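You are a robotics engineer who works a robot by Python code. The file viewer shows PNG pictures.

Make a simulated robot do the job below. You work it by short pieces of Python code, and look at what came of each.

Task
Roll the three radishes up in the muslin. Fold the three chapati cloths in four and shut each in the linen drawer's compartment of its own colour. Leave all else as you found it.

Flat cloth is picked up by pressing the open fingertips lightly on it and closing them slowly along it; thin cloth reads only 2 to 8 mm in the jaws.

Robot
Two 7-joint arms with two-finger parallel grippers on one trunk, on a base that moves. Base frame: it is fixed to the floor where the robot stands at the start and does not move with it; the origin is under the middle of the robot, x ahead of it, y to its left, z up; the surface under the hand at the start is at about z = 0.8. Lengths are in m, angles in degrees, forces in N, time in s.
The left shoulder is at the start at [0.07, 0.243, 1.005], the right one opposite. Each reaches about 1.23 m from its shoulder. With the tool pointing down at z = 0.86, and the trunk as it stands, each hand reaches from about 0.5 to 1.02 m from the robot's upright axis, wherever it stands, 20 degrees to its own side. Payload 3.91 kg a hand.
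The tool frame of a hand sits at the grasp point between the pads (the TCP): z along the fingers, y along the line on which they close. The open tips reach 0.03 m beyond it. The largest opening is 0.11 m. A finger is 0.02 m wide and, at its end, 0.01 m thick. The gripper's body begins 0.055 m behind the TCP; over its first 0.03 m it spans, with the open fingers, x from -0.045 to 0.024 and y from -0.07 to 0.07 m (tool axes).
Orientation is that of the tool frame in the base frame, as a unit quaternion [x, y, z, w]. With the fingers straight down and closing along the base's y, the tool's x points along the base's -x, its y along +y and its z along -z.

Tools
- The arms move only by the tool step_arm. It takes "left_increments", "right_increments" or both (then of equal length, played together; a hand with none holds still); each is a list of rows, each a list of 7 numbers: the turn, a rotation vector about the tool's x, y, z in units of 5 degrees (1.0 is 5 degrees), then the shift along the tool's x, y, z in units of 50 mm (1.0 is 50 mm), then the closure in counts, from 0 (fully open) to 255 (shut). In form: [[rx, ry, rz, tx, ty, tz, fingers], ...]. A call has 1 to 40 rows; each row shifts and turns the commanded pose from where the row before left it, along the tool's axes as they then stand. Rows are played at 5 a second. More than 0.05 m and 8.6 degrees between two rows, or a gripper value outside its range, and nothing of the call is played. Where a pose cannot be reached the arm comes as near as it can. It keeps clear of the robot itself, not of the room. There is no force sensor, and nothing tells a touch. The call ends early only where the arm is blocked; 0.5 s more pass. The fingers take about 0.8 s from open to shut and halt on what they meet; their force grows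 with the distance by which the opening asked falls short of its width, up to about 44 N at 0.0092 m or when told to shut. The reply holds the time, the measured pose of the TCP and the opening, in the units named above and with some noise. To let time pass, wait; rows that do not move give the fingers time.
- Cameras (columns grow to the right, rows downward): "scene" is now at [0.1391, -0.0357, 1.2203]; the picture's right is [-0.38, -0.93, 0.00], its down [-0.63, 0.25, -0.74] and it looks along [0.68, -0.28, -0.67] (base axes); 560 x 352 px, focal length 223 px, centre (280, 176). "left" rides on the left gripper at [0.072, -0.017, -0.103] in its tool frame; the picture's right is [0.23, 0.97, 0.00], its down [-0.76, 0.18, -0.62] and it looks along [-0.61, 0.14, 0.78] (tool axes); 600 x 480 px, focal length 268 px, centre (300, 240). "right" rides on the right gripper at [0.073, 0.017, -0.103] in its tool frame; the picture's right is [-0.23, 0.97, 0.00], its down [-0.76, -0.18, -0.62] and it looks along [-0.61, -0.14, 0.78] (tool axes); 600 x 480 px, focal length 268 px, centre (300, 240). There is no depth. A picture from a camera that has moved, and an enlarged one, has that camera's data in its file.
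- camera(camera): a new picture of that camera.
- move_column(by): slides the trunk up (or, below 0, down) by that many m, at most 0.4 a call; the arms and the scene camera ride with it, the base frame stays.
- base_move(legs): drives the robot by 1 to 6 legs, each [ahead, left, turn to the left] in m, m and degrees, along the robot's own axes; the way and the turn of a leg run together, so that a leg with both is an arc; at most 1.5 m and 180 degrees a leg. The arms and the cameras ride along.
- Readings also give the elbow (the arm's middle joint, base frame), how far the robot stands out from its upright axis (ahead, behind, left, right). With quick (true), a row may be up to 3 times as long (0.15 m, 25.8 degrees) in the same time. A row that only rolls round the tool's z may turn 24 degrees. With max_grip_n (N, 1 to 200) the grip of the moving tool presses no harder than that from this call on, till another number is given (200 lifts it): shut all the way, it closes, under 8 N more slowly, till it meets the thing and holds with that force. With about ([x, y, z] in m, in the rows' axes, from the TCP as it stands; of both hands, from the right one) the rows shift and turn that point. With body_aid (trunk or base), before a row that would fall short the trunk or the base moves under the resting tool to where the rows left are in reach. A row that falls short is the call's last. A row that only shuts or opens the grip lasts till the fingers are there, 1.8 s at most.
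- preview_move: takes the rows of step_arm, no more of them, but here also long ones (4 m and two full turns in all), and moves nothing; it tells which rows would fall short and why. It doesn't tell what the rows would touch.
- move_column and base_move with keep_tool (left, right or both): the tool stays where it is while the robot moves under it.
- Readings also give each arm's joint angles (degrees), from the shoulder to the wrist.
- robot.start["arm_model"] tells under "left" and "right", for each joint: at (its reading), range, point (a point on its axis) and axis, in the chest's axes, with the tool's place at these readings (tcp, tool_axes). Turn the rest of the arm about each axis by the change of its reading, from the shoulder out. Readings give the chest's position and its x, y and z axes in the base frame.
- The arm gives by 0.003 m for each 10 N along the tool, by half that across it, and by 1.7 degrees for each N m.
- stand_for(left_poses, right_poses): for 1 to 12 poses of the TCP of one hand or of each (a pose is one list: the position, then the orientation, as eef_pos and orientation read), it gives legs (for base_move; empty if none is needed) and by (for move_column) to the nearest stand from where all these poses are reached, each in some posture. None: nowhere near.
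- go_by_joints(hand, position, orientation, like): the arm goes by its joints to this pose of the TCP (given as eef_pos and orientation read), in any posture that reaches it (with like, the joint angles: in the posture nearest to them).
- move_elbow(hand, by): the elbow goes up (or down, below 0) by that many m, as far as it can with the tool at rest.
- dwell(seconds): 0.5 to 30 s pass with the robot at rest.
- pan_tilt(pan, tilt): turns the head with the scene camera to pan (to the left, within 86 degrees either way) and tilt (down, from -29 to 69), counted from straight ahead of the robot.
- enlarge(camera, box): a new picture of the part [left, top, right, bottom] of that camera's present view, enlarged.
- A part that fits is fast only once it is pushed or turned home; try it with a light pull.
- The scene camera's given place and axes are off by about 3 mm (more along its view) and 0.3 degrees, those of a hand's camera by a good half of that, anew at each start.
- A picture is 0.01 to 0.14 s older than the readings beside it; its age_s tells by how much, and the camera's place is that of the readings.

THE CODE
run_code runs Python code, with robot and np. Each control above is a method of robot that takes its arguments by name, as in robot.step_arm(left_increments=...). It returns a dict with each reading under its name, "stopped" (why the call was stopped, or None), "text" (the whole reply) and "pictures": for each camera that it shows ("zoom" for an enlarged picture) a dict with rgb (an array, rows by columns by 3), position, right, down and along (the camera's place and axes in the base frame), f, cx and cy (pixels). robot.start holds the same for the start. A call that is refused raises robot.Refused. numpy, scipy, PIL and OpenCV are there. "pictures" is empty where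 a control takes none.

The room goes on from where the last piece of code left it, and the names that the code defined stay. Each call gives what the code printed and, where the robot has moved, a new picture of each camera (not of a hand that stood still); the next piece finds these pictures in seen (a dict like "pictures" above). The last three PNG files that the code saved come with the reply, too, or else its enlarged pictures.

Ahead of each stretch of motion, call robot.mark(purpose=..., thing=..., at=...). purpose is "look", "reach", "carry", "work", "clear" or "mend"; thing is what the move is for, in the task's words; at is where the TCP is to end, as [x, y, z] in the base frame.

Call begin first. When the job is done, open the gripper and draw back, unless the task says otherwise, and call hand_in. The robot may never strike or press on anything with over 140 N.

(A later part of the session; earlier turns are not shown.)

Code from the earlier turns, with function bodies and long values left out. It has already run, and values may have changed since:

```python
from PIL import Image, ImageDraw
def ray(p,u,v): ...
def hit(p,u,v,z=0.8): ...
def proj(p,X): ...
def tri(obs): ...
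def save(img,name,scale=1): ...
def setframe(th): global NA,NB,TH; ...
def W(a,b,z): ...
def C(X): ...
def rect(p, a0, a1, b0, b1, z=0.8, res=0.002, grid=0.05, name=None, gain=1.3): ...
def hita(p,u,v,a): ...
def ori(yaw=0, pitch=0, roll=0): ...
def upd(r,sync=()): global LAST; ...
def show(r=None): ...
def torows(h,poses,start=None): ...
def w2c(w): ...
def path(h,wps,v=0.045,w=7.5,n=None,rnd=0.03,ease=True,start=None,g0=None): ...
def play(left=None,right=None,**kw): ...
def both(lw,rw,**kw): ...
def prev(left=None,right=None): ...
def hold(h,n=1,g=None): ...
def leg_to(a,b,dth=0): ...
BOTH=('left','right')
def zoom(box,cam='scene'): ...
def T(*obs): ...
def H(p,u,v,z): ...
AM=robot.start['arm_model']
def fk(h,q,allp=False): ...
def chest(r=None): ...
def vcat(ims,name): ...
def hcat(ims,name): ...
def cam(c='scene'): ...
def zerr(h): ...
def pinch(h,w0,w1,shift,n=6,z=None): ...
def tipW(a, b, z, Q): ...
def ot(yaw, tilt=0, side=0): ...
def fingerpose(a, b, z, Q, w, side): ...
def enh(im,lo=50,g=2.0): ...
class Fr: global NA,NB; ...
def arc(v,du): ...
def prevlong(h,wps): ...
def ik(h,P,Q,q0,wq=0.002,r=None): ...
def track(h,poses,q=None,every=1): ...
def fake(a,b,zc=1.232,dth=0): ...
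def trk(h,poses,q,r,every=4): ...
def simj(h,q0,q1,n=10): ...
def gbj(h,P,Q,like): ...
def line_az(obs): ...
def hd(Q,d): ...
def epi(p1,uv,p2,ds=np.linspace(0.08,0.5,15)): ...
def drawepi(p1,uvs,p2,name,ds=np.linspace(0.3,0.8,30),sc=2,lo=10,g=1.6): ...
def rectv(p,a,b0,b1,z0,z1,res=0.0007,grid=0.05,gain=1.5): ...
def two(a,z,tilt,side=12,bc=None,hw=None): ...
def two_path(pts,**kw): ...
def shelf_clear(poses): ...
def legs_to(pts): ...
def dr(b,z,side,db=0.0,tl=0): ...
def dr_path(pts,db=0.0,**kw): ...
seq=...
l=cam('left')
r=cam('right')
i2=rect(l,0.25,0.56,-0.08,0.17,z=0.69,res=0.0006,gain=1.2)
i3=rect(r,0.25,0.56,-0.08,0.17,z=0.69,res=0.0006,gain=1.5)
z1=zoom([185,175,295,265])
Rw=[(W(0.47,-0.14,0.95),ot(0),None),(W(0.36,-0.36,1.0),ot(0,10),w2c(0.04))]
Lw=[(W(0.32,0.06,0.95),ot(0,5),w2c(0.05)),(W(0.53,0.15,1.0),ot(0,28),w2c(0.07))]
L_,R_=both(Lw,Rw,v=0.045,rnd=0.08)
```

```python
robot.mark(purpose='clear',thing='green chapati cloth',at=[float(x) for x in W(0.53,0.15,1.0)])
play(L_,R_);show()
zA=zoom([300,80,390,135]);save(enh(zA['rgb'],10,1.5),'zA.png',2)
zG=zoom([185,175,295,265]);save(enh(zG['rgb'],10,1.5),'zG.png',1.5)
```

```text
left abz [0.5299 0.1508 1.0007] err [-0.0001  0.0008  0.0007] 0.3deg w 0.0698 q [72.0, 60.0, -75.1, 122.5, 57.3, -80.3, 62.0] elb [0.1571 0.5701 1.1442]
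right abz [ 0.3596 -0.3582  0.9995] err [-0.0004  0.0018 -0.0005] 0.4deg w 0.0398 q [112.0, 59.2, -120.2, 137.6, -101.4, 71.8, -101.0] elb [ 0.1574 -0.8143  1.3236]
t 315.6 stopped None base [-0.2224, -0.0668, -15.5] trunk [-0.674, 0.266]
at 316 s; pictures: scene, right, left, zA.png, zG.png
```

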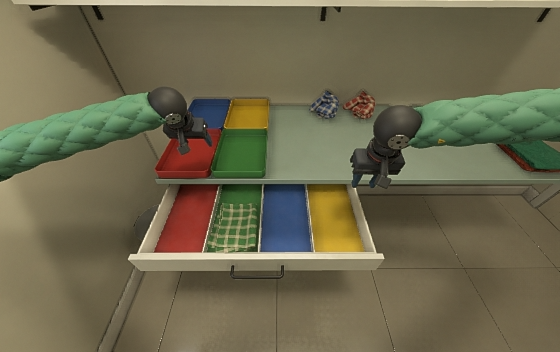

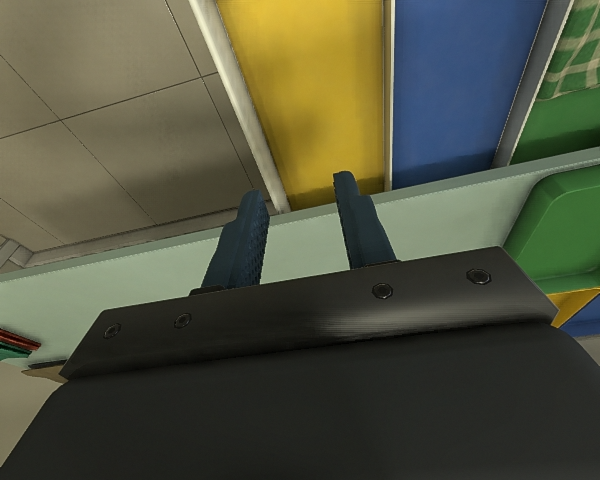

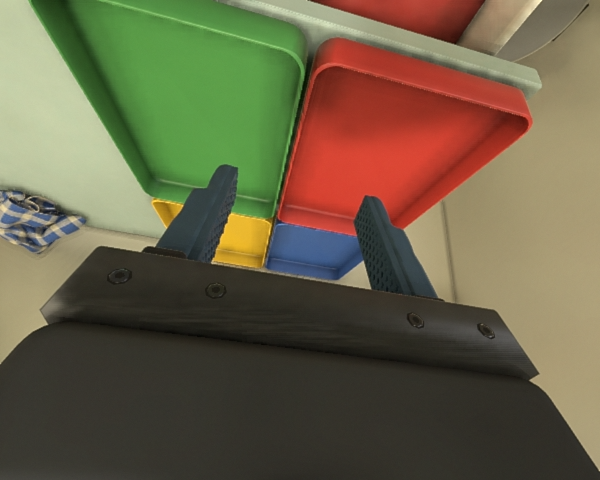

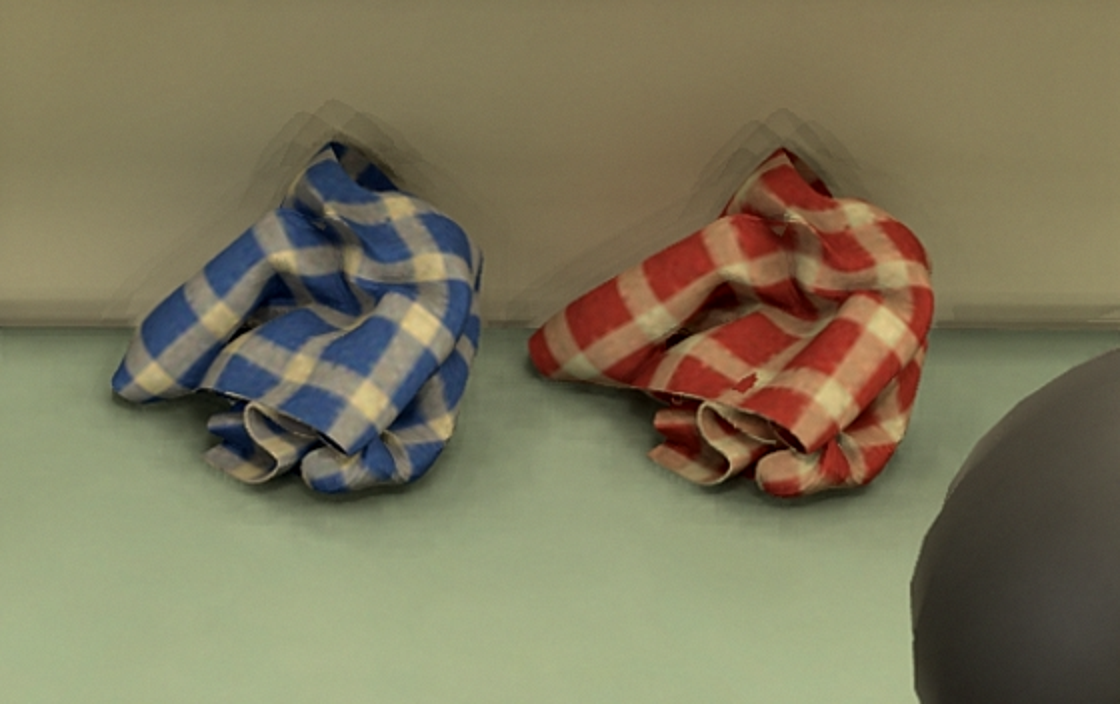

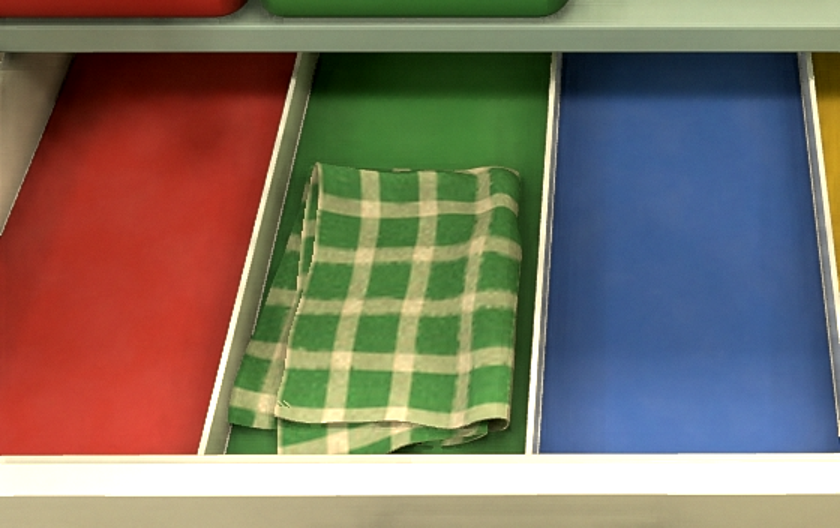

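```python
zAl=zoom([0,170,110,270],'left');save(enh(zAl['rgb'],10,1.3),'zAl.png',1.5)
zA2=zoom([303,85,345,125]);
legs=legs_to([(-0.04,-0.60),(0.094,-0.636)]);print(legs)
robot.mark(purpose='reach',thing='blue chapati cloth',at=[float(x) for x in W(0.82,-0.362,1.0)])
r=robot.base_move(legs=legs);upd(r,BOTH);show();print(C(r['robot x, y, heading'][:2]+[0]))
zB=cam('scene')
```

```text
[[0.15541275317549968, -0.47612494389919635, 0.0], [0.13393696408520822, -0.03623381916990876, 0.0]]
left abz [ 0.8208 -0.3544  0.9988] err [0. 0. 0.] 0.0deg w 0.0698 q [71.9, 59.9, -75.2, 122.4, 57.3, -80.3, 62.0] elb [0.4499 0.0664 1.1447]
right abz [ 0.6464 -0.8624  0.9978] err [0. 0. 0.] 0.0deg w 0.0398 q [111.9, 59.2, -120.2, 137.5, -101.4, 71.8, -101.0] elb [ 0.4435 -1.3189  1.3228]
t 320.5 stopped None base [-0.0831, -0.633, -16.0] trunk [-0.674, 0.266]
[ 0.0902 -0.632   0.    ]
at 321 s; pictures: scene, right, left, zAl.png
```

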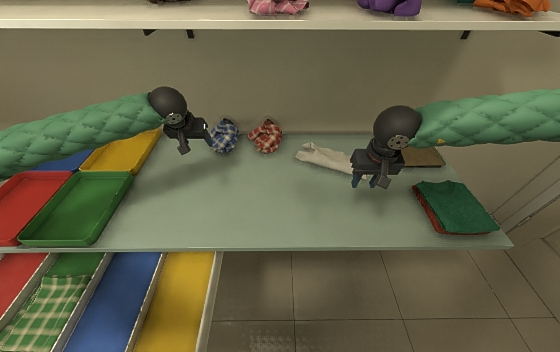

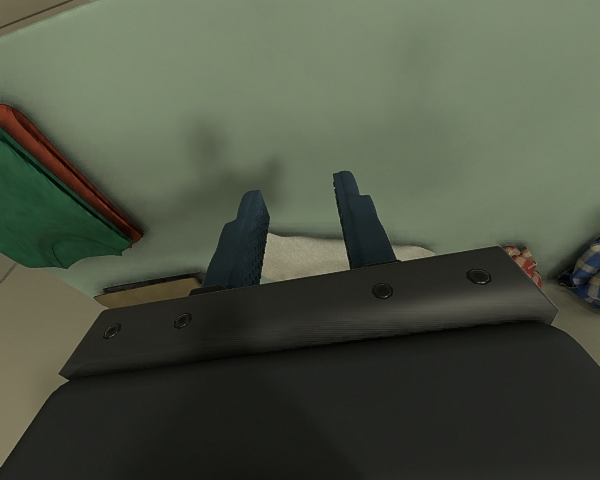

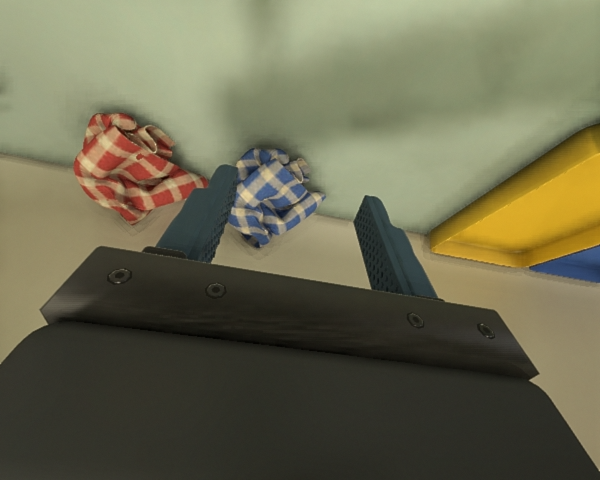

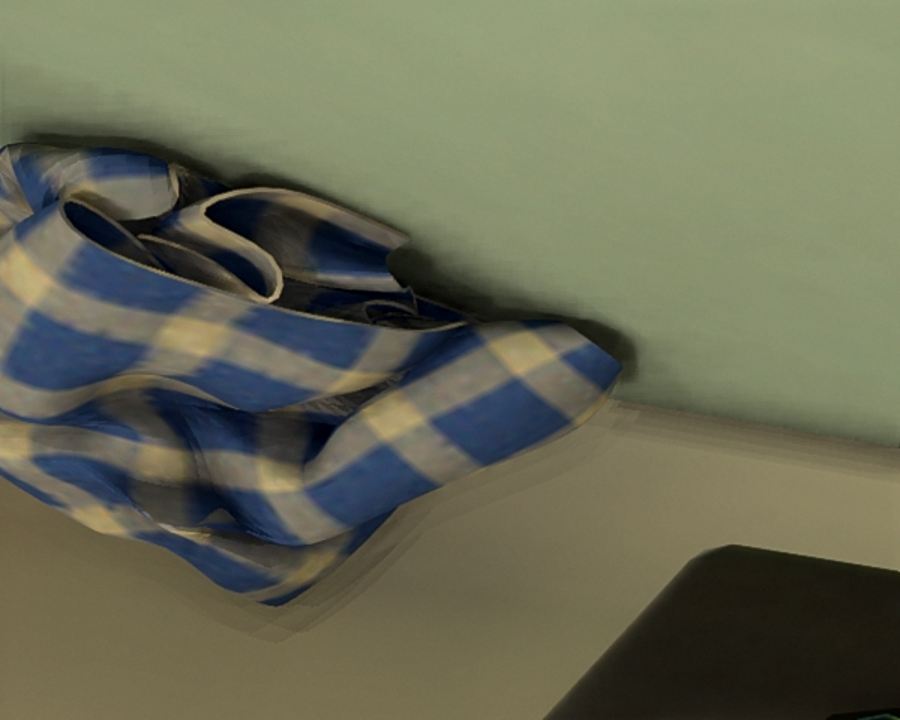

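```python
zBl=zoom([215,130,345,260],'left');zBs=zoom([195,108,290,165]);zRl=zoom([65,95,215,235],'left')
save(enh(zBl['rgb'],10,1.3)[::-1,::-1],'a.png',1.6);save(enh(zBs['rgb'],10,1.5),'b.png',2);save(enh(zRl['rgb'],10,1.3)[::-1,::-1],'c.png',1.6)
print(zBl['rgb'].shape,zBs['rgb'].shape,zRl['rgb'].shape,zAl['rgb'].shape,zA['rgb'].shape)
```

```text
(480, 600, 3) (352, 560, 3) (480, 600, 3) (480, 600, 3) (352, 560, 3)
at 321 s; pictures: a.png, b.png, c.png
```

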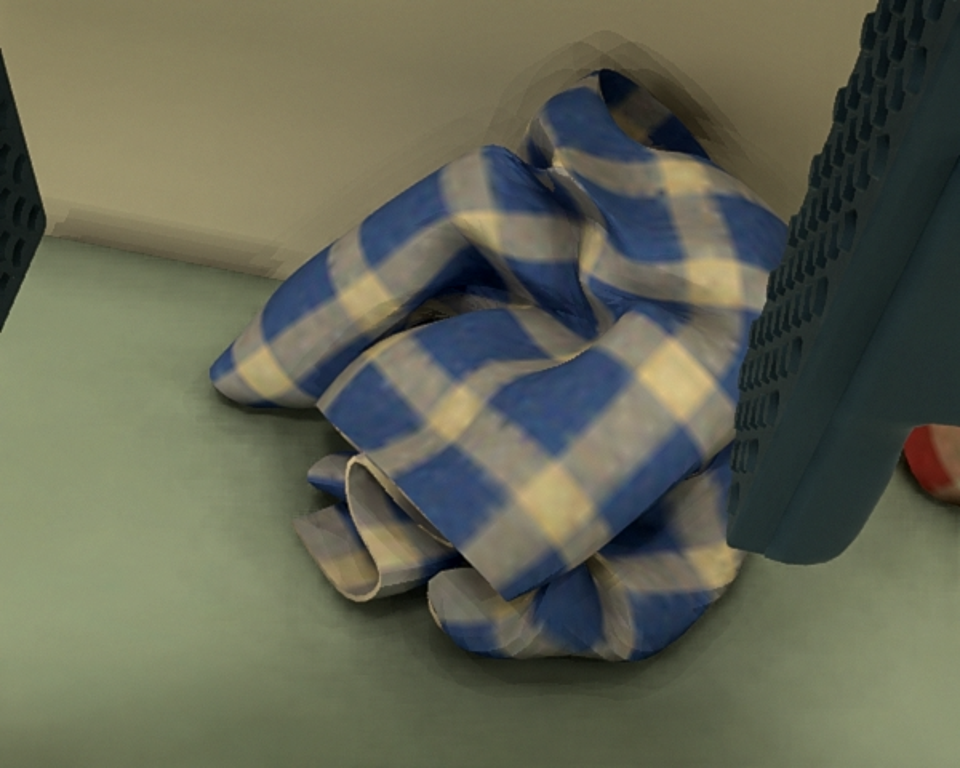

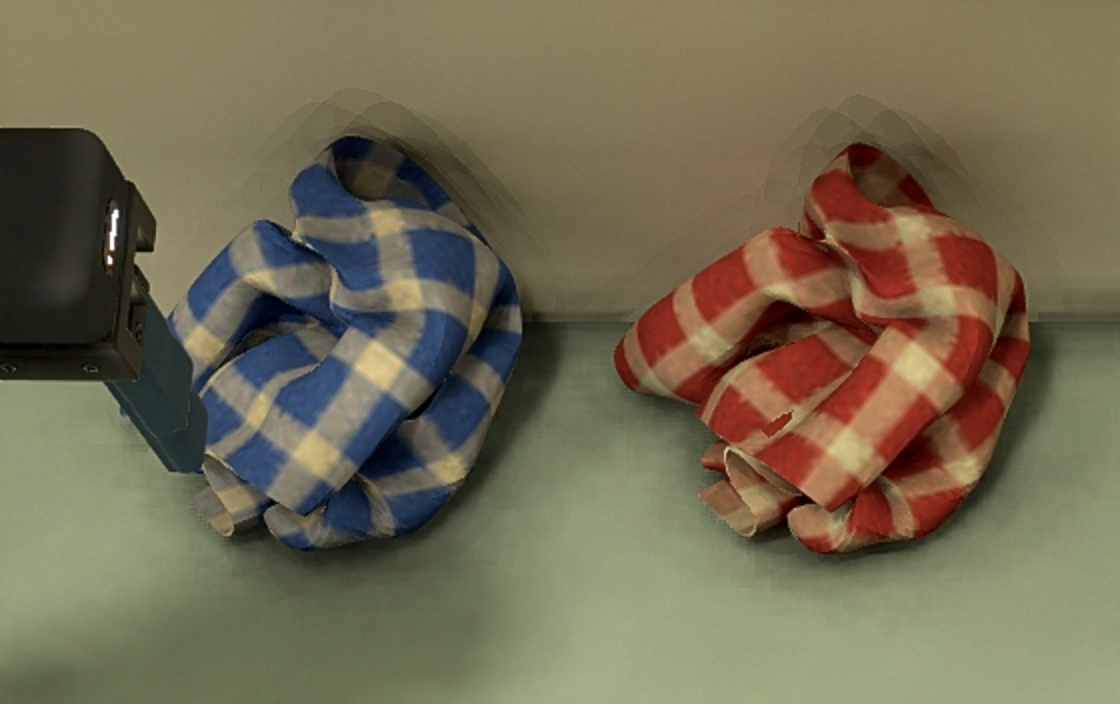

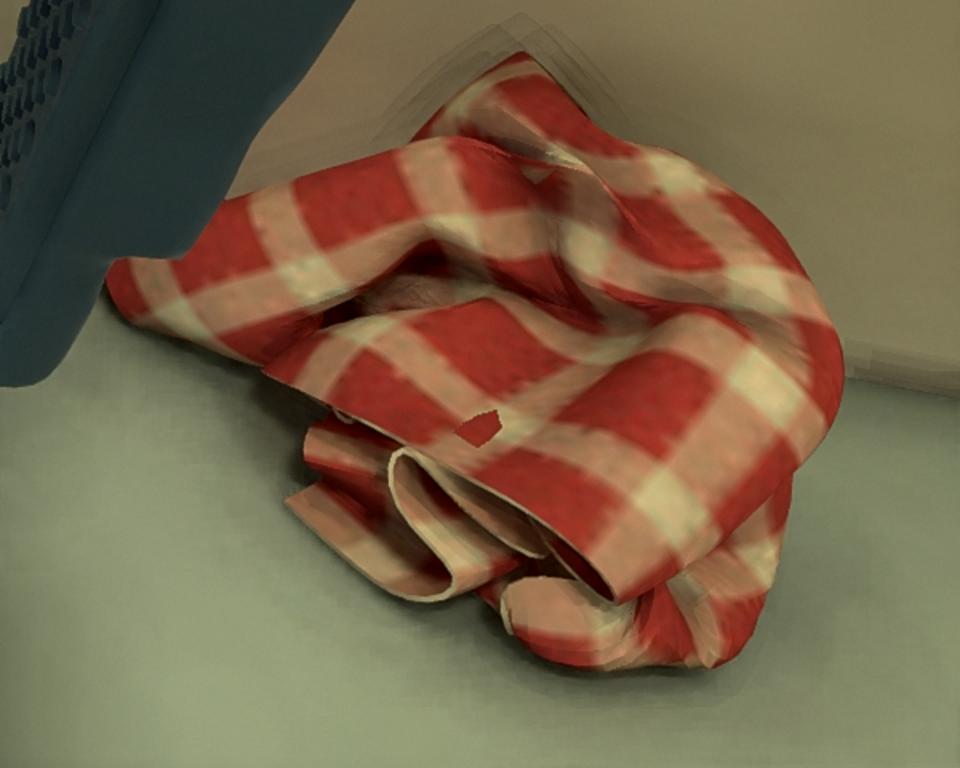

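```python
fl=lambda u,v,s=1.6:(600-u/s,480-v/s)
pts={'K1':[(zAl,408/1.5,238/1.5),(zBl,*fl(293,520)),(zA,205/2,455/2),(zBs,190/2,497/2)],
'bend':[(zAl,207/1.5,207/1.5),(zBl,*fl(378,585)),(zA,274/2,468/2),(zBs,234/2,527/2)],
'Stop':[(zAl,272/1.5,300/1.5),(zBl,*fl(360,455)),(zA,253/2,403/2)],
'K2':[(zAl,470/1.5,322/1.5),(zBl,*fl(318,405)),(zA,198/2,388/2)],
'fold':[(zAl,65/1.5,200/1.5),(zBl,*fl(508,598)),(zA,350/2,452/2),(zBs,303/2,513/2)],
'cross1':[(zAl,190/1.5,337/1.5),(zBl,*fl(452,412)),(zA,298/2,370/2),(zBs,260/2,410/2)],
'cross2':[(zAl,25/1.5,272/1.5),(zBl,*fl(553,505)),(zA,370/2,402/2),(zBs,315/2,457/2)],
'cone':[(zAl,622/1.5,368/1.5),(zBl,*fl(210,375)),(zA,112/2,385/2)],
'conecross':[(zAl,522/1.5,350/1.5),(zBl,*fl(265,372)),(zA,152/2,380/2)],
'notch':[(zAl,412/1.5,290/1.5),(zBl,*fl(308,475)),(zA,208/2,423/2)],
}
BP={}
for k,v in pts.items():
    print(k,end=' ');BP[k]=T(*v)
```

```text
K1 [ 1.0253 -0.3192  0.8047] [array([-1.1,  7.4]), array([-3. ,  9.3]), array([-1.2,  3.7]), array([1. , 5.3])]
bend [ 0.9913 -0.345   0.8191] [array([1. , 4.8]), array([-1.1,  9.9]), array([1.1, 3.1]), array([-0.3,  3.9])]
Stop [ 1.0129 -0.3351  0.8354] [array([-1.4,  4.5]), array([-2.1,  5.8]), array([-0.8,  5.1])]
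K2 [ 1.0603 -0.3177  0.8144] [array([-3.2,  5.9]), array([-4.7,  5.9]), array([-2.6,  6.7])]
fold [ 0.9867 -0.3739  0.8281] [array([-0.7,  8.3]), array([-1.4, 12.2]), array([-0.3,  4.5]), array([0.9, 5.2])]
cross1 [ 1.0216 -0.3546  0.8483] [array([2.4, 6.1]), array([-3.6,  9.7]), array([0.5, 2.7]), array([-0.1,  5.6])]
cross2 [ 0.9956 -0.3803  0.8473] [array([-0.1,  7.1]), array([-2.3,  9.9]), array([-0.7,  3.5]), array([0.9, 4.9])]
cone [ 1.0755 -0.2823  0.81  ] [array([-3.9, -4.9]), array([-1.9, 12.9]), array([-1.6,  4.1])]
conecross [ 1.0624 -0.3001  0.819 ] [array([0.5, 4.4]), array([-0.2,  4.8]), array([0.7, 4.8])]
notch [ 1.0335 -0.32    0.8141] [array([-4.3, -1.3]), array([-2.3, 11.8]), array([-1.6,  5.1])]
at 321 s; pictures: none, as the robot has not moved
```

```python
Qp=ori(-52.6,15)
tgt=np.array([1.011,-0.336,0.806])
Pg=tipW(*tgt,Qp)[0]
Ppre=Pg-Qp.apply([0,0,0.06])
L_=path('left',[(Ppre+np.array([0,0,0.02])-NA*0.02,None,None),(Ppre,Qp,w2c(0.062))][1:],v=0.04)
print(len(L_),C(Ppre),shelf_clear(L_));track('left',L_,every=2);prev(L_)
```

```text
9 [ 0.9969 -0.3175  0.8929] 0.076
0 [ 0.83 -0.35  0.99] [ 72.  59. -76. 119.  59. -78.  56.] 0.000 elb [0.46 0.06 1.14]
2 [ 0.88 -0.34  0.96] [ 72.  57. -77. 111.  65. -73.  37.] 0.000 elb [0.47 0.05 1.13]
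4 [ 0.92 -0.33  0.94] [ 72.  54. -77. 102.  72. -71.  17.] 0.000 elb [0.49 0.03 1.12]
6 [ 0.97 -0.32  0.91] [ 72.  50. -78.  91.  78. -71.  -3.] 0.000 elb [0.52 0.01 1.12]
8 [ 1.   -0.32  0.89] [ 72.  46. -78.  83.  82. -73. -17.] 0.000 elb [ 0.54 -0.02  1.11]
every row is in reach
at 321 s; pictures: scene
```

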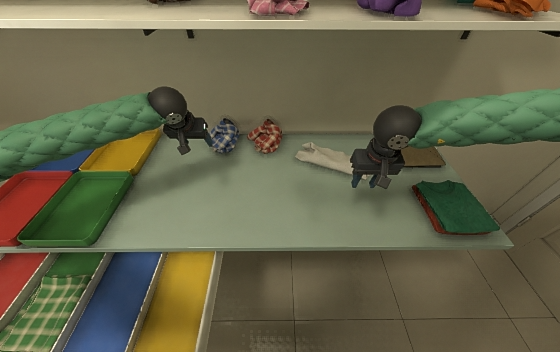

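```python
robot.mark(purpose='reach',thing='blue chapati cloth',at=[float(x) for x in Pg])
play(L_);show()
l=cam('left');zC=zoom([190,70,420,260],'left')
im=Image.fromarray(enh(zC['rgb'],10,1.4)).resize((1200,960),Image.BICUBIC);d=ImageDraw.Draw(im)
for k,v in BP.items():
    u=proj(zC,W(*v))*2;d.ellipse([u[0]-4,u[1]-4,u[0]+4,u[1]+4],outline='red');d.text((u[0]+5,u[1]),k,fill='red')
for sgn in (-1,1):
    q=[proj(zC,Pg+Qp.apply([x,sgn*y,0.03]))*2 for x,y in [(-.01,.031),(.01,.031),(.01,.041),(-.01,.041),(-.01,.031)]]
    d.line([tuple(p) for p in q],fill='yellow')
im.save('z.png')
```

```text
left abz [ 0.996  -0.3185  0.8932] err [-0.0008 -0.001   0.0003] 0.3deg w 0.0621 q [72.3, 47.6, -78.4, 85.0, 82.0, -72.4, -16.7] elb [ 0.534  -0.0118  1.1179]
right abz [ 0.6446 -0.8624  0.998 ] err [-0.0019 -0.      0.0002] 0.0deg w 0.0398 q [112.0, 59.3, -120.2, 137.7, -101.5, 71.9, -100.9] elb [ 0.4441 -1.3198  1.3225]
t 323.7 stopped None base [-0.0833, -0.6329, -16.0] trunk [-0.674, 0.266]
at 324 s; pictures: scene, left, z.png
```

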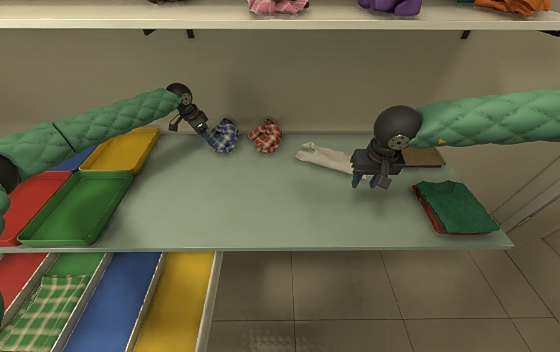

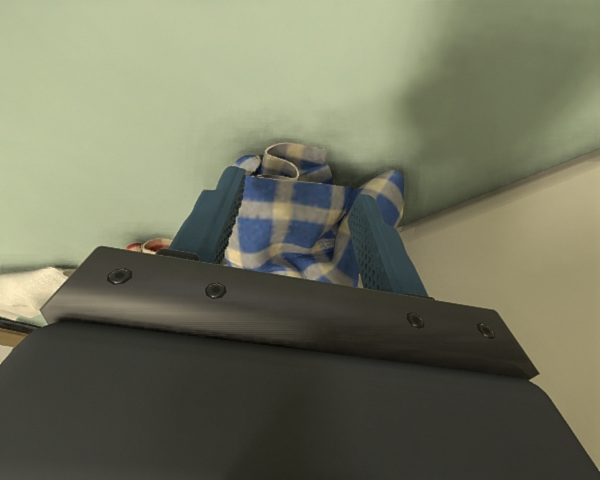

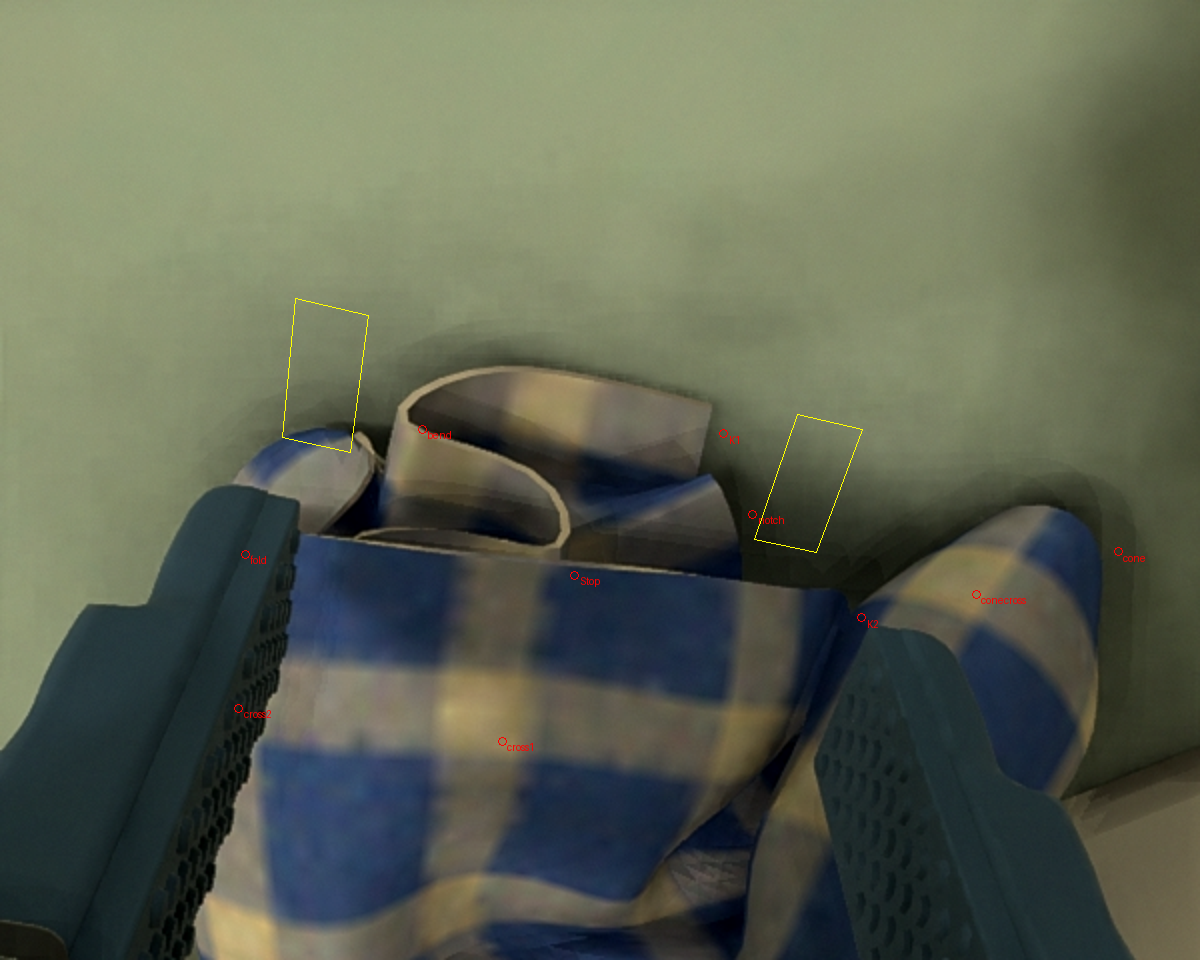

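```python
obs={'K1':(712,404),'bend':(400,412),'Stop':(562,535),'K2':(848,594),'cross1':(487,712),'notch':(712,476),'cone':(1098,545)}
for k,uv in obs.items():
    print(k,end=' ');X=T((zC,uv[0]/2,uv[1]/2),*[o for o in pts[k] if o[0] is zBl or o[0] is zBs]);print('   tool',Qp.inv().apply(W(*X)-Pg).round(4))
print('edge',end=' ');X=T((zC,503/2,558/2),(zBl,*fl(385,475)));print('   tool',Qp.inv().apply(W(*X)-Pg).round(4))
```

```text
K1 [ 1.0214 -0.3189  0.8067] [array([-0.9,  9.4]), array([-0.4,  7.5]), array([-1.1,  6.5])]
   tool [0.0069 0.0187 0.0275]
bend [ 0.988  -0.3455  0.8207] [array([-0.1,  5.2]), array([-1.5,  7.3]), array([-0.9,  5. ])]
   tool [ 0.0024 -0.024   0.0141]
Stop [ 1.0089 -0.3342  0.8341] [array([-0.6,  5.8]), array([ 2.7, -2.8])]
   tool [-0.0047 -0.0006  0.0021]
K2 [ 1.0546 -0.3168  0.8149] [array([-0.1,  0.5]), array([ 0.1, -0.2])]
   tool [-0.0131  0.0463  0.0243]
cross1 [ 1.0192 -0.3544  0.8485] [array([ 2.2, 10.2]), array([-2.1,  6.8]), array([-1.2,  7.3])]
   tool [-0.0299 -0.0046 -0.006 ]
notch [ 1.0244 -0.3208  0.8148] [array([-0.2,  1.5]), array([ 0.7, -0.6])]
   tool [0.0015 0.0198 0.0205]
cone [ 1.0738 -0.2837  0.8061] [array([ 1.2, -6.4]), array([-3.2,  3.1])]
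   tool [0.0033 0.0817 0.029 ]
edge [ 1.0059 -0.3418  0.8338] [array([-0. ,  0.1]), array([-0.1,  0. ])]
   tool [-0.0086 -0.0076  0.0035]
at 324 s; pictures: none, as the robot has not moved
```

```python
Pg2=Pg+Qp.apply([0.0025,-0.003,0]);Pg2[2]=0.8315
robot.mark(purpose='reach',thing='blue chapati cloth',at=[float(x) for x in Pg2])
L_=path('left',[(Pg2,Qp,w2c(0.06))],v=0.022)
L_+=[(Pg2,Qp,w2c(w)) for w in (0.05,0.04,0.03,0.02,0.01,0,0)]
play(L_);show()
zD=zoom([200,90,400,260],'left');save(enh(zD['rgb'],10,1.4),'z.png',1.5)
```

```text
left abz [ 1.0042 -0.3301  0.8377] err [ 0.0017 -0.0004  0.0062] 0.6deg w 0.0041 q [69.6, 45.3, -79.8, 82.0, 80.3, -68.4, -17.1] elb [ 0.542  -0.0275  1.0952]
right abz [ 0.6446 -0.8626  0.9978] err [-0.0018 -0.0002  0.    ] 0.0deg w 0.0398 q [112.0, 59.3, -120.2, 137.7, -101.4, 71.8, -100.9] elb [ 0.4441 -1.3198  1.3225]
t 342.1 stopped None base [-0.0833, -0.6329, -16.0] trunk [-0.674, 0.266]
at 342 s; pictures: scene, left, z.png
```

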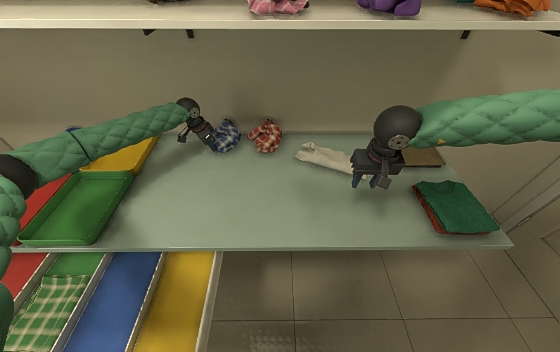

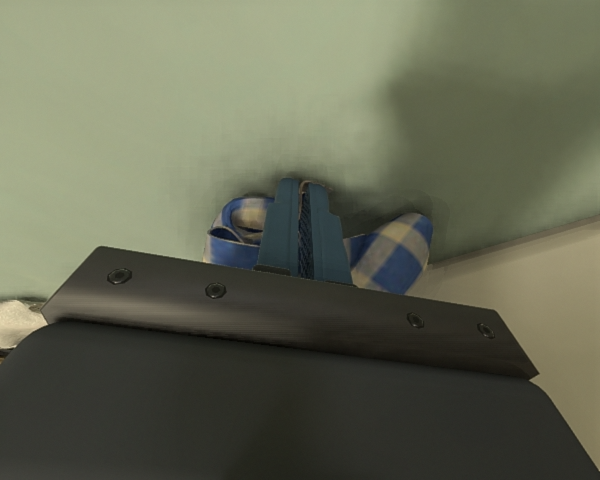

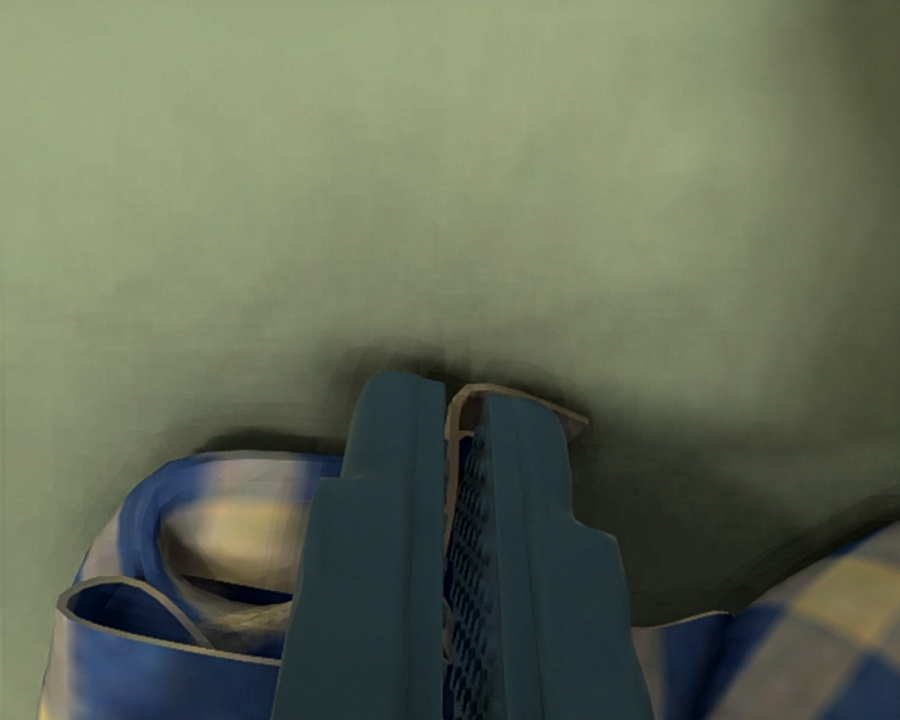

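```python
Qh=ot(-50,0)
L_=path('left',[(W(0.975,-0.335,0.90),Qp,255),(W(0.72,-0.41,1.03),ot(-50,8),255),(W(0.67,-0.45,1.18),Qh,255),(W(0.67,-0.47,1.33),Qh,255)],v=0.042,rnd=0.07)
print(len(L_),shelf_clear(L_));track('left',L_,every=2);prev(L_)
```

```text
18 0.067
0 [ 0.99 -0.33  0.85] [ 70.  45. -80.  83.  81. -70. -17.] 0.000 elb [ 0.54 -0.02  1.09]
2 [ 0.95 -0.34  0.91] [ 73.  49. -79.  92.  81. -74. -10.] 0.000 elb [0.53 0.   1.12]
4 [ 0.88 -0.36  0.95] [ 75.  53. -80. 104.  78. -79.  -1.] 0.000 elb [0.51 0.03 1.14]
6 [ 0.81 -0.38  0.98] [ 77.  55. -80. 115.  78. -85.   8.] 0.000 elb [0.49 0.04 1.15]
8 [ 0.75 -0.4   1.02] [ 80.  56. -80. 123.  79. -91.  17.] 0.000 elb [0.49 0.04 1.17]
10 [ 0.7  -0.42  1.08] [ 84.  54. -77. 127.  87. -97.  22.] 0.000 elb [0.5  0.04 1.2 ]
12 [ 0.68 -0.44  1.16] [  89.   52.  -74.  127.   98. -102.   26.] 0.000 elb [0.52 0.02 1.23]
14 [ 0.67 -0.46  1.23] [  95.   49.  -71.  124.  106. -107.   29.] 0.000 elb [0.54 0.   1.27]
16 [ 0.67 -0.47  1.31] [ 100.   46.  -68.  120.  112. -111.   30.] 0.000 elb [ 0.55 -0.02  1.31]
17 [ 0.67 -0.47  1.33] [ 102.   45.  -68.  119.  113. -112.   30.] 0.000 elb [ 0.56 -0.03  1.32]
every row is in reach
at 342 s; pictures: scene
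```

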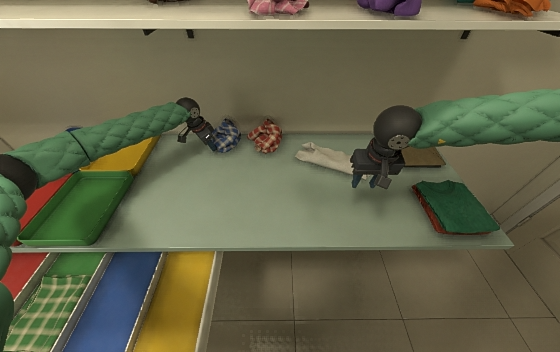

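```python
print([r_ for r_ in AM['left']['range']],AM['right']['range'])
robot.mark(purpose='carry',thing='blue chapati cloth',at=[float(x) for x in W(0.67,-0.47,1.33)])
play(L_);show()
zE=zoom([150,0,330,200]);save(enh(zE['rgb'],10,1.5),'z.png',2)
```

```text
[[-66.0, 170.0], [-23.0, 147.0], [-147.0, 147.0], [2.0, 144.0], [-164.0, 164.0], [-115.0, 115.0], [-172.0, 172.0]] [[-66.0, 170.0], [-23.0, 147.0], [-147.0, 147.0], [2.0, 144.0], [-164.0, 164.0], [-115.0, 115.0], [-172.0, 172.0]]
left abz [ 0.6683 -0.4709  1.3321] err [-0.0017 -0.0009  0.0021] 0.4deg w 0.0029 q [105.2, 46.4, -71.2, 119.9, 114.5, -109.5, 29.8] elb [ 0.5428 -0.017   1.3462]
right abz [ 0.644 -0.864  0.999] err [-0.0025 -0.0016  0.0012] 0.0deg w 0.0398 q [111.9, 59.2, -120.3, 137.6, -101.6, 71.7, -100.9] elb [ 0.4475 -1.3178  1.3254]
t 346.9 stopped None base [-0.0833, -0.6329, -16.0] trunk [-0.674, 0.266]
at 347 s; pictures: scene, left, z.png
```

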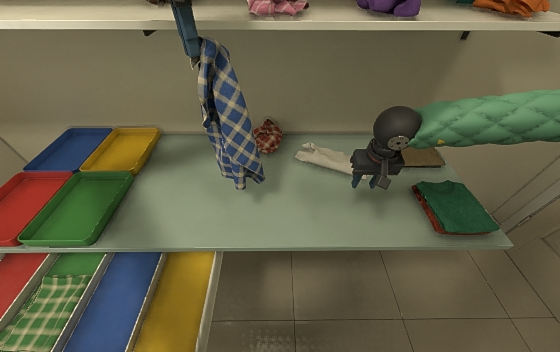

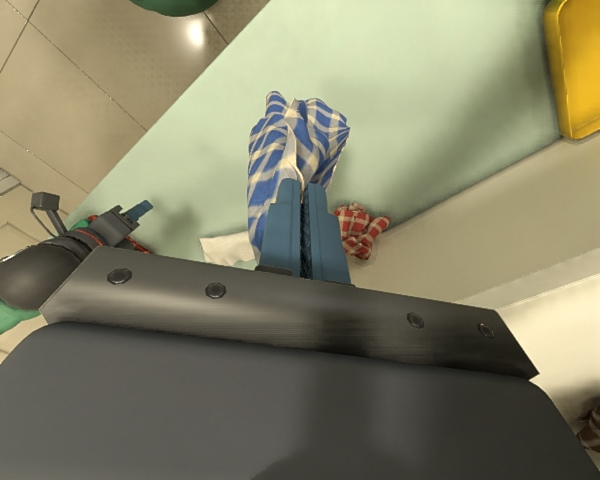

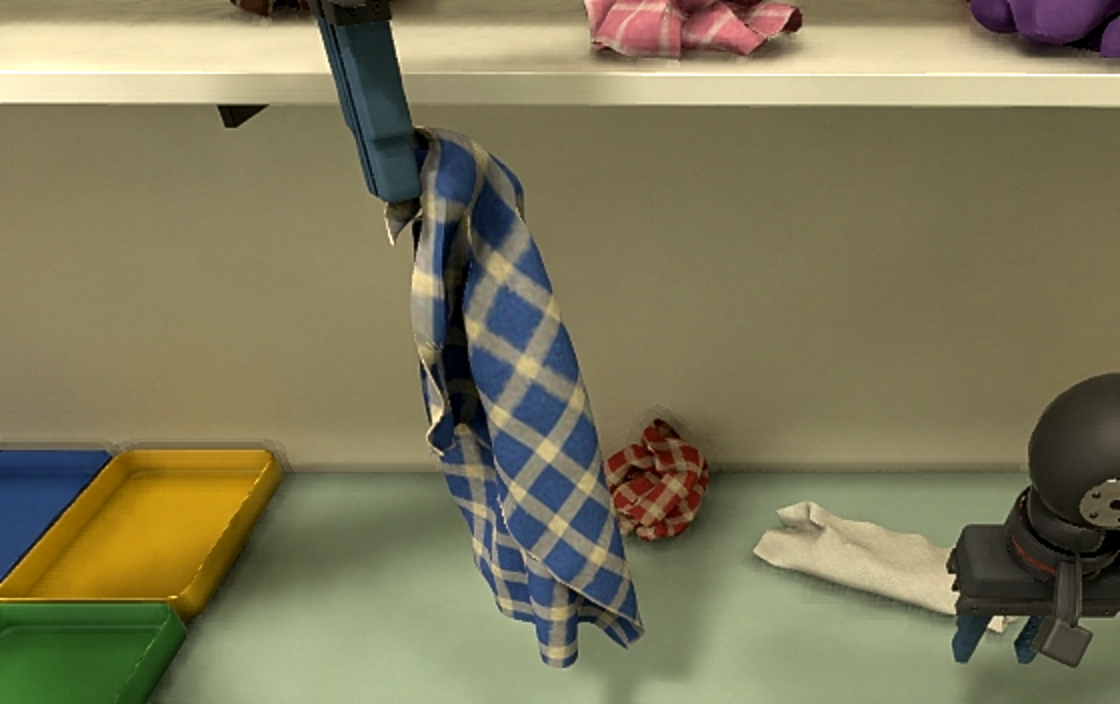

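```python
zE1=zoom([175,25,255,135]);zE2=zoom([235,80,365,210],'left');zE3=zoom([185,100,285,200])
save(enh(zE1['rgb'],10,1.5),'a.png',2);save(enh(zE2['rgb'],10,1.1),'b.png',1.6);save(enh(zE3['rgb'],10,1.5),'c.png',2)
```

```text
at 351 s; pictures: a.png, b.png, c.png
```

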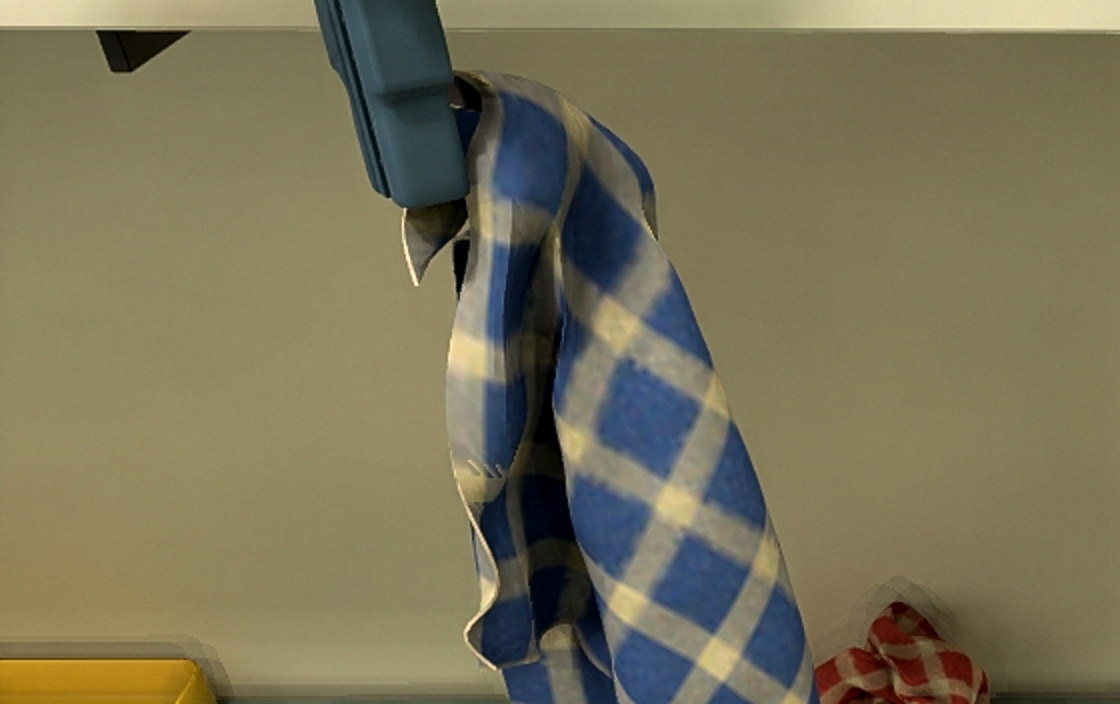

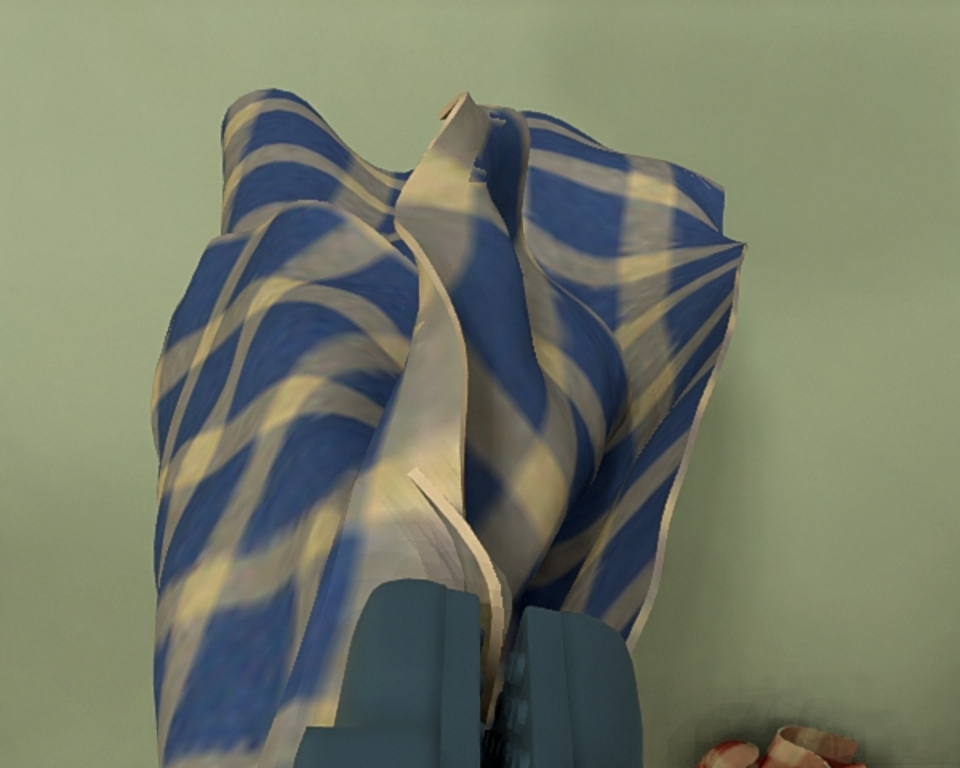

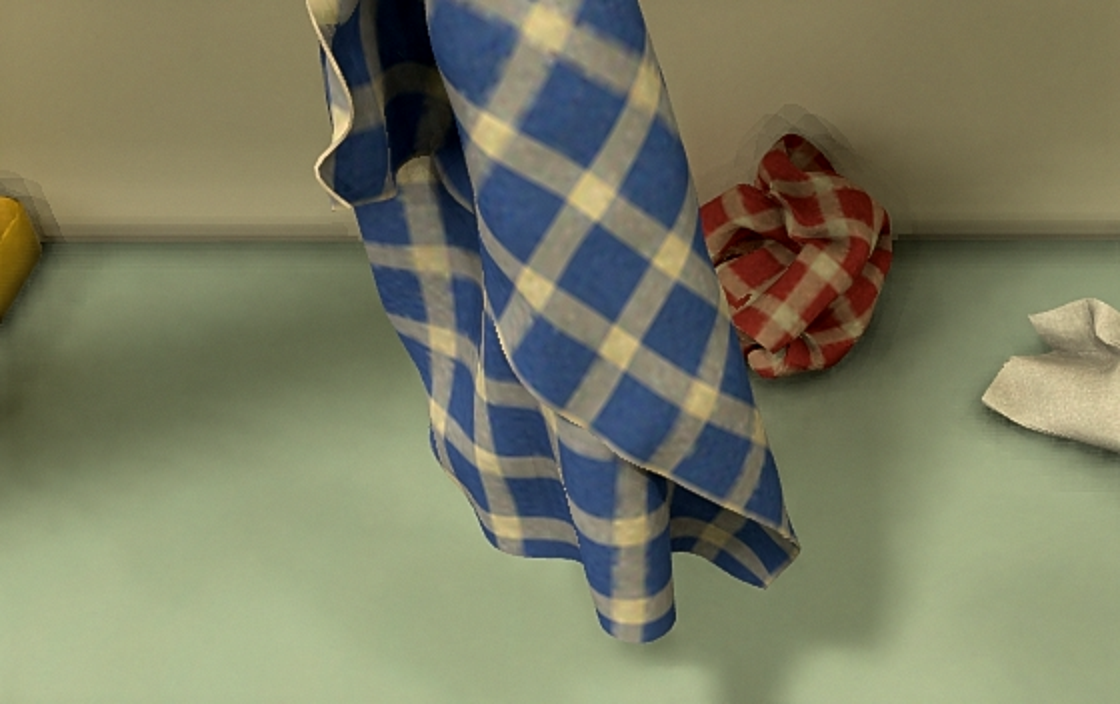

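```python
for nm,a_,b_ in [('K1',(416,285),(415,470)),('e1',(448,390),(465,370)),('e2',(497,585),(398,222)),('e3',(467,632),(465,93)),('K3',(495,668),(443,115)),('f',(538,660),(522,113))]:
    print(nm,end=' ');T((zE1,a_[0]/2,a_[1]/2),(zE2,b_[0]/1.6,b_[1]/1.6))
zE4=zoom([195,95,235,130]);zE5=zoom([275,85,320,125],'left')
rr=cam('right')
hcat([enh(zE4['rgb'],10,1.8),enh(zE5['rgb'],10,1.2)],'a.png')
drawepi(zE1,[(495/2,668/2),(538/2,660/2),(467/2,632/2)],zE2,'b.png',ds=np.linspace(0.4,0.8,30),g=1.1)
print(C(zE1['position']),C(zE2['position']))
```

```text
K1 [ 0.6538 -0.4683  1.2866] [array([-3.5,  2.2]), array([-5.9, 14.3])]
e1 [ 0.6583 -0.4665  1.2541] [array([-5.1,  2.8]), array([-8. , 18.5])]
e2 [ 0.6505 -0.4714  1.1941] [array([-0.8,  0.4]), array([-1. ,  2.4])]
e3 [ 0.6461 -0.4571  1.1784] [array([-3.1,  1.3]), array([-4. ,  9.5])]
K3 [ 0.6484 -0.4629  1.163 ] [array([-2.1,  0.9]), array([-2.6,  6.1])]
f [ 0.6616 -0.4631  1.1532] [array([-15.6,   6.1]), array([-21.2,  44.2])]
[ 0.2308 -0.6286  1.4405] [ 0.6082 -0.4258  1.4341]
at 352 s; pictures: a.png, b.png
```

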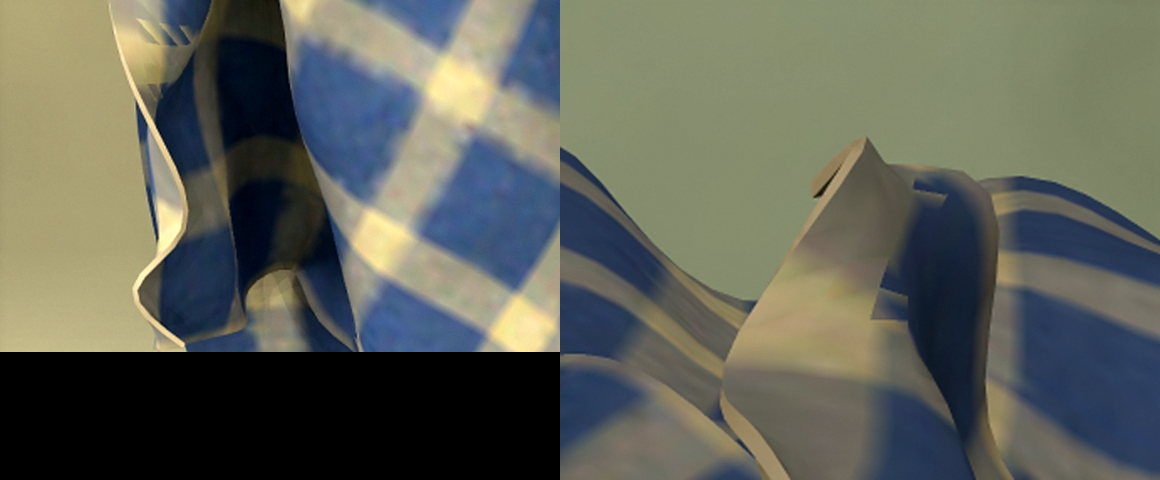

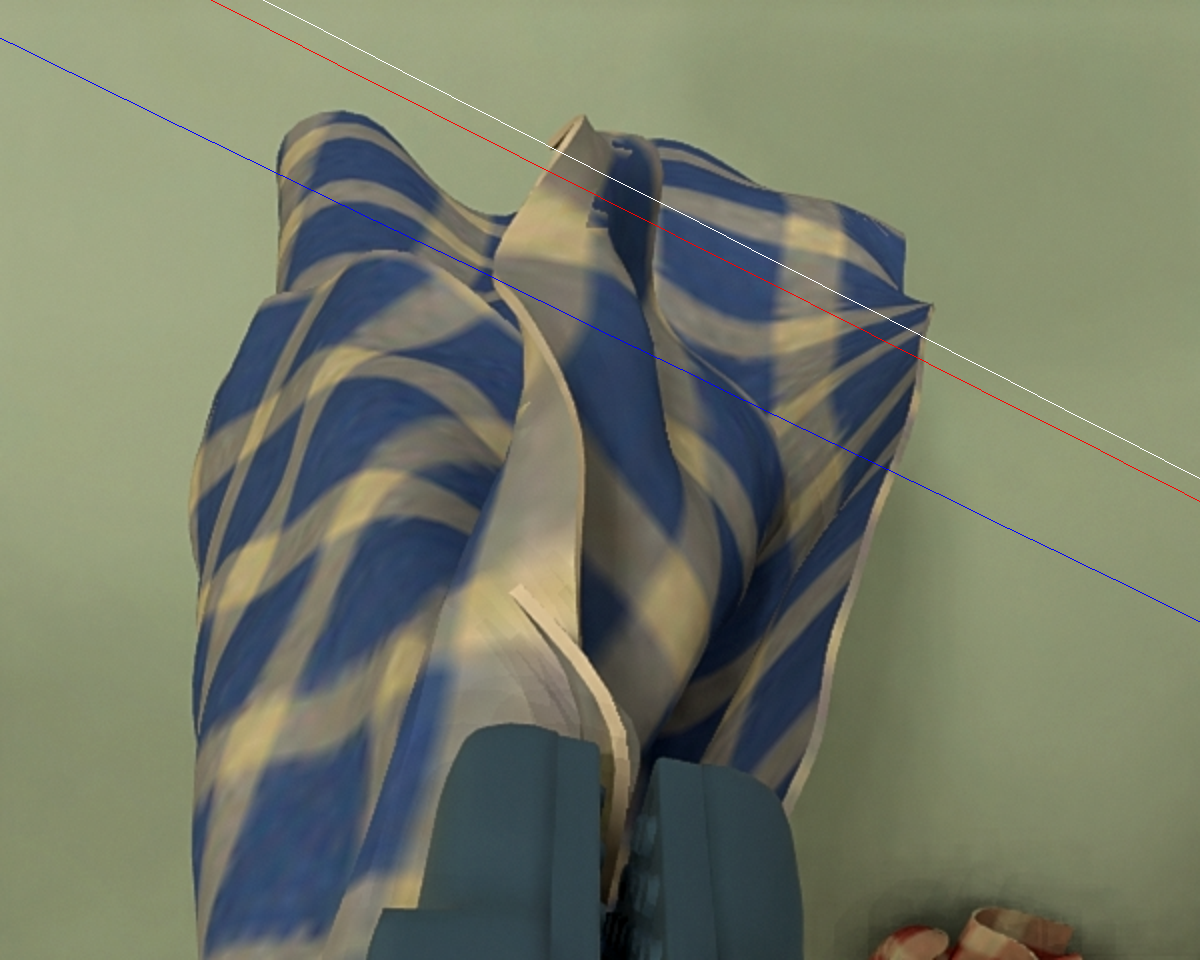

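```python
drawepi(zE2,[(745/1.6,245/1.6),(723/1.6,190/1.6),(265/1.6,92/1.6),(210/1.6,240/1.6)],zE3,'b.png',ds=np.linspace(0.35,0.7,30),g=1.5)
for z in (1.0,0.95,0.9,0.85): print(z,H(zE2,745/1.6,245/1.6,z),proj(zE3,W(*H(zE2,745/1.6,245/1.6,z)))*2)
zE6=zoom([320,100,365,160],'left');save(enh(zE6['rgb'],10,1.2),'a.png',1.3)
```

```text
1.0 [ 0.7423 -0.4386  1.    ] [430.591  408.4492]
0.95 [ 0.7578 -0.4401  0.95  ] [462.628 469.364]
0.9 [ 0.7732 -0.4416  0.9   ] [490.7776 522.8874]
0.85 [ 0.7887 -0.4431  0.85  ] [515.7069 570.2877]
at 352 s; pictures: b.png, a.png
```

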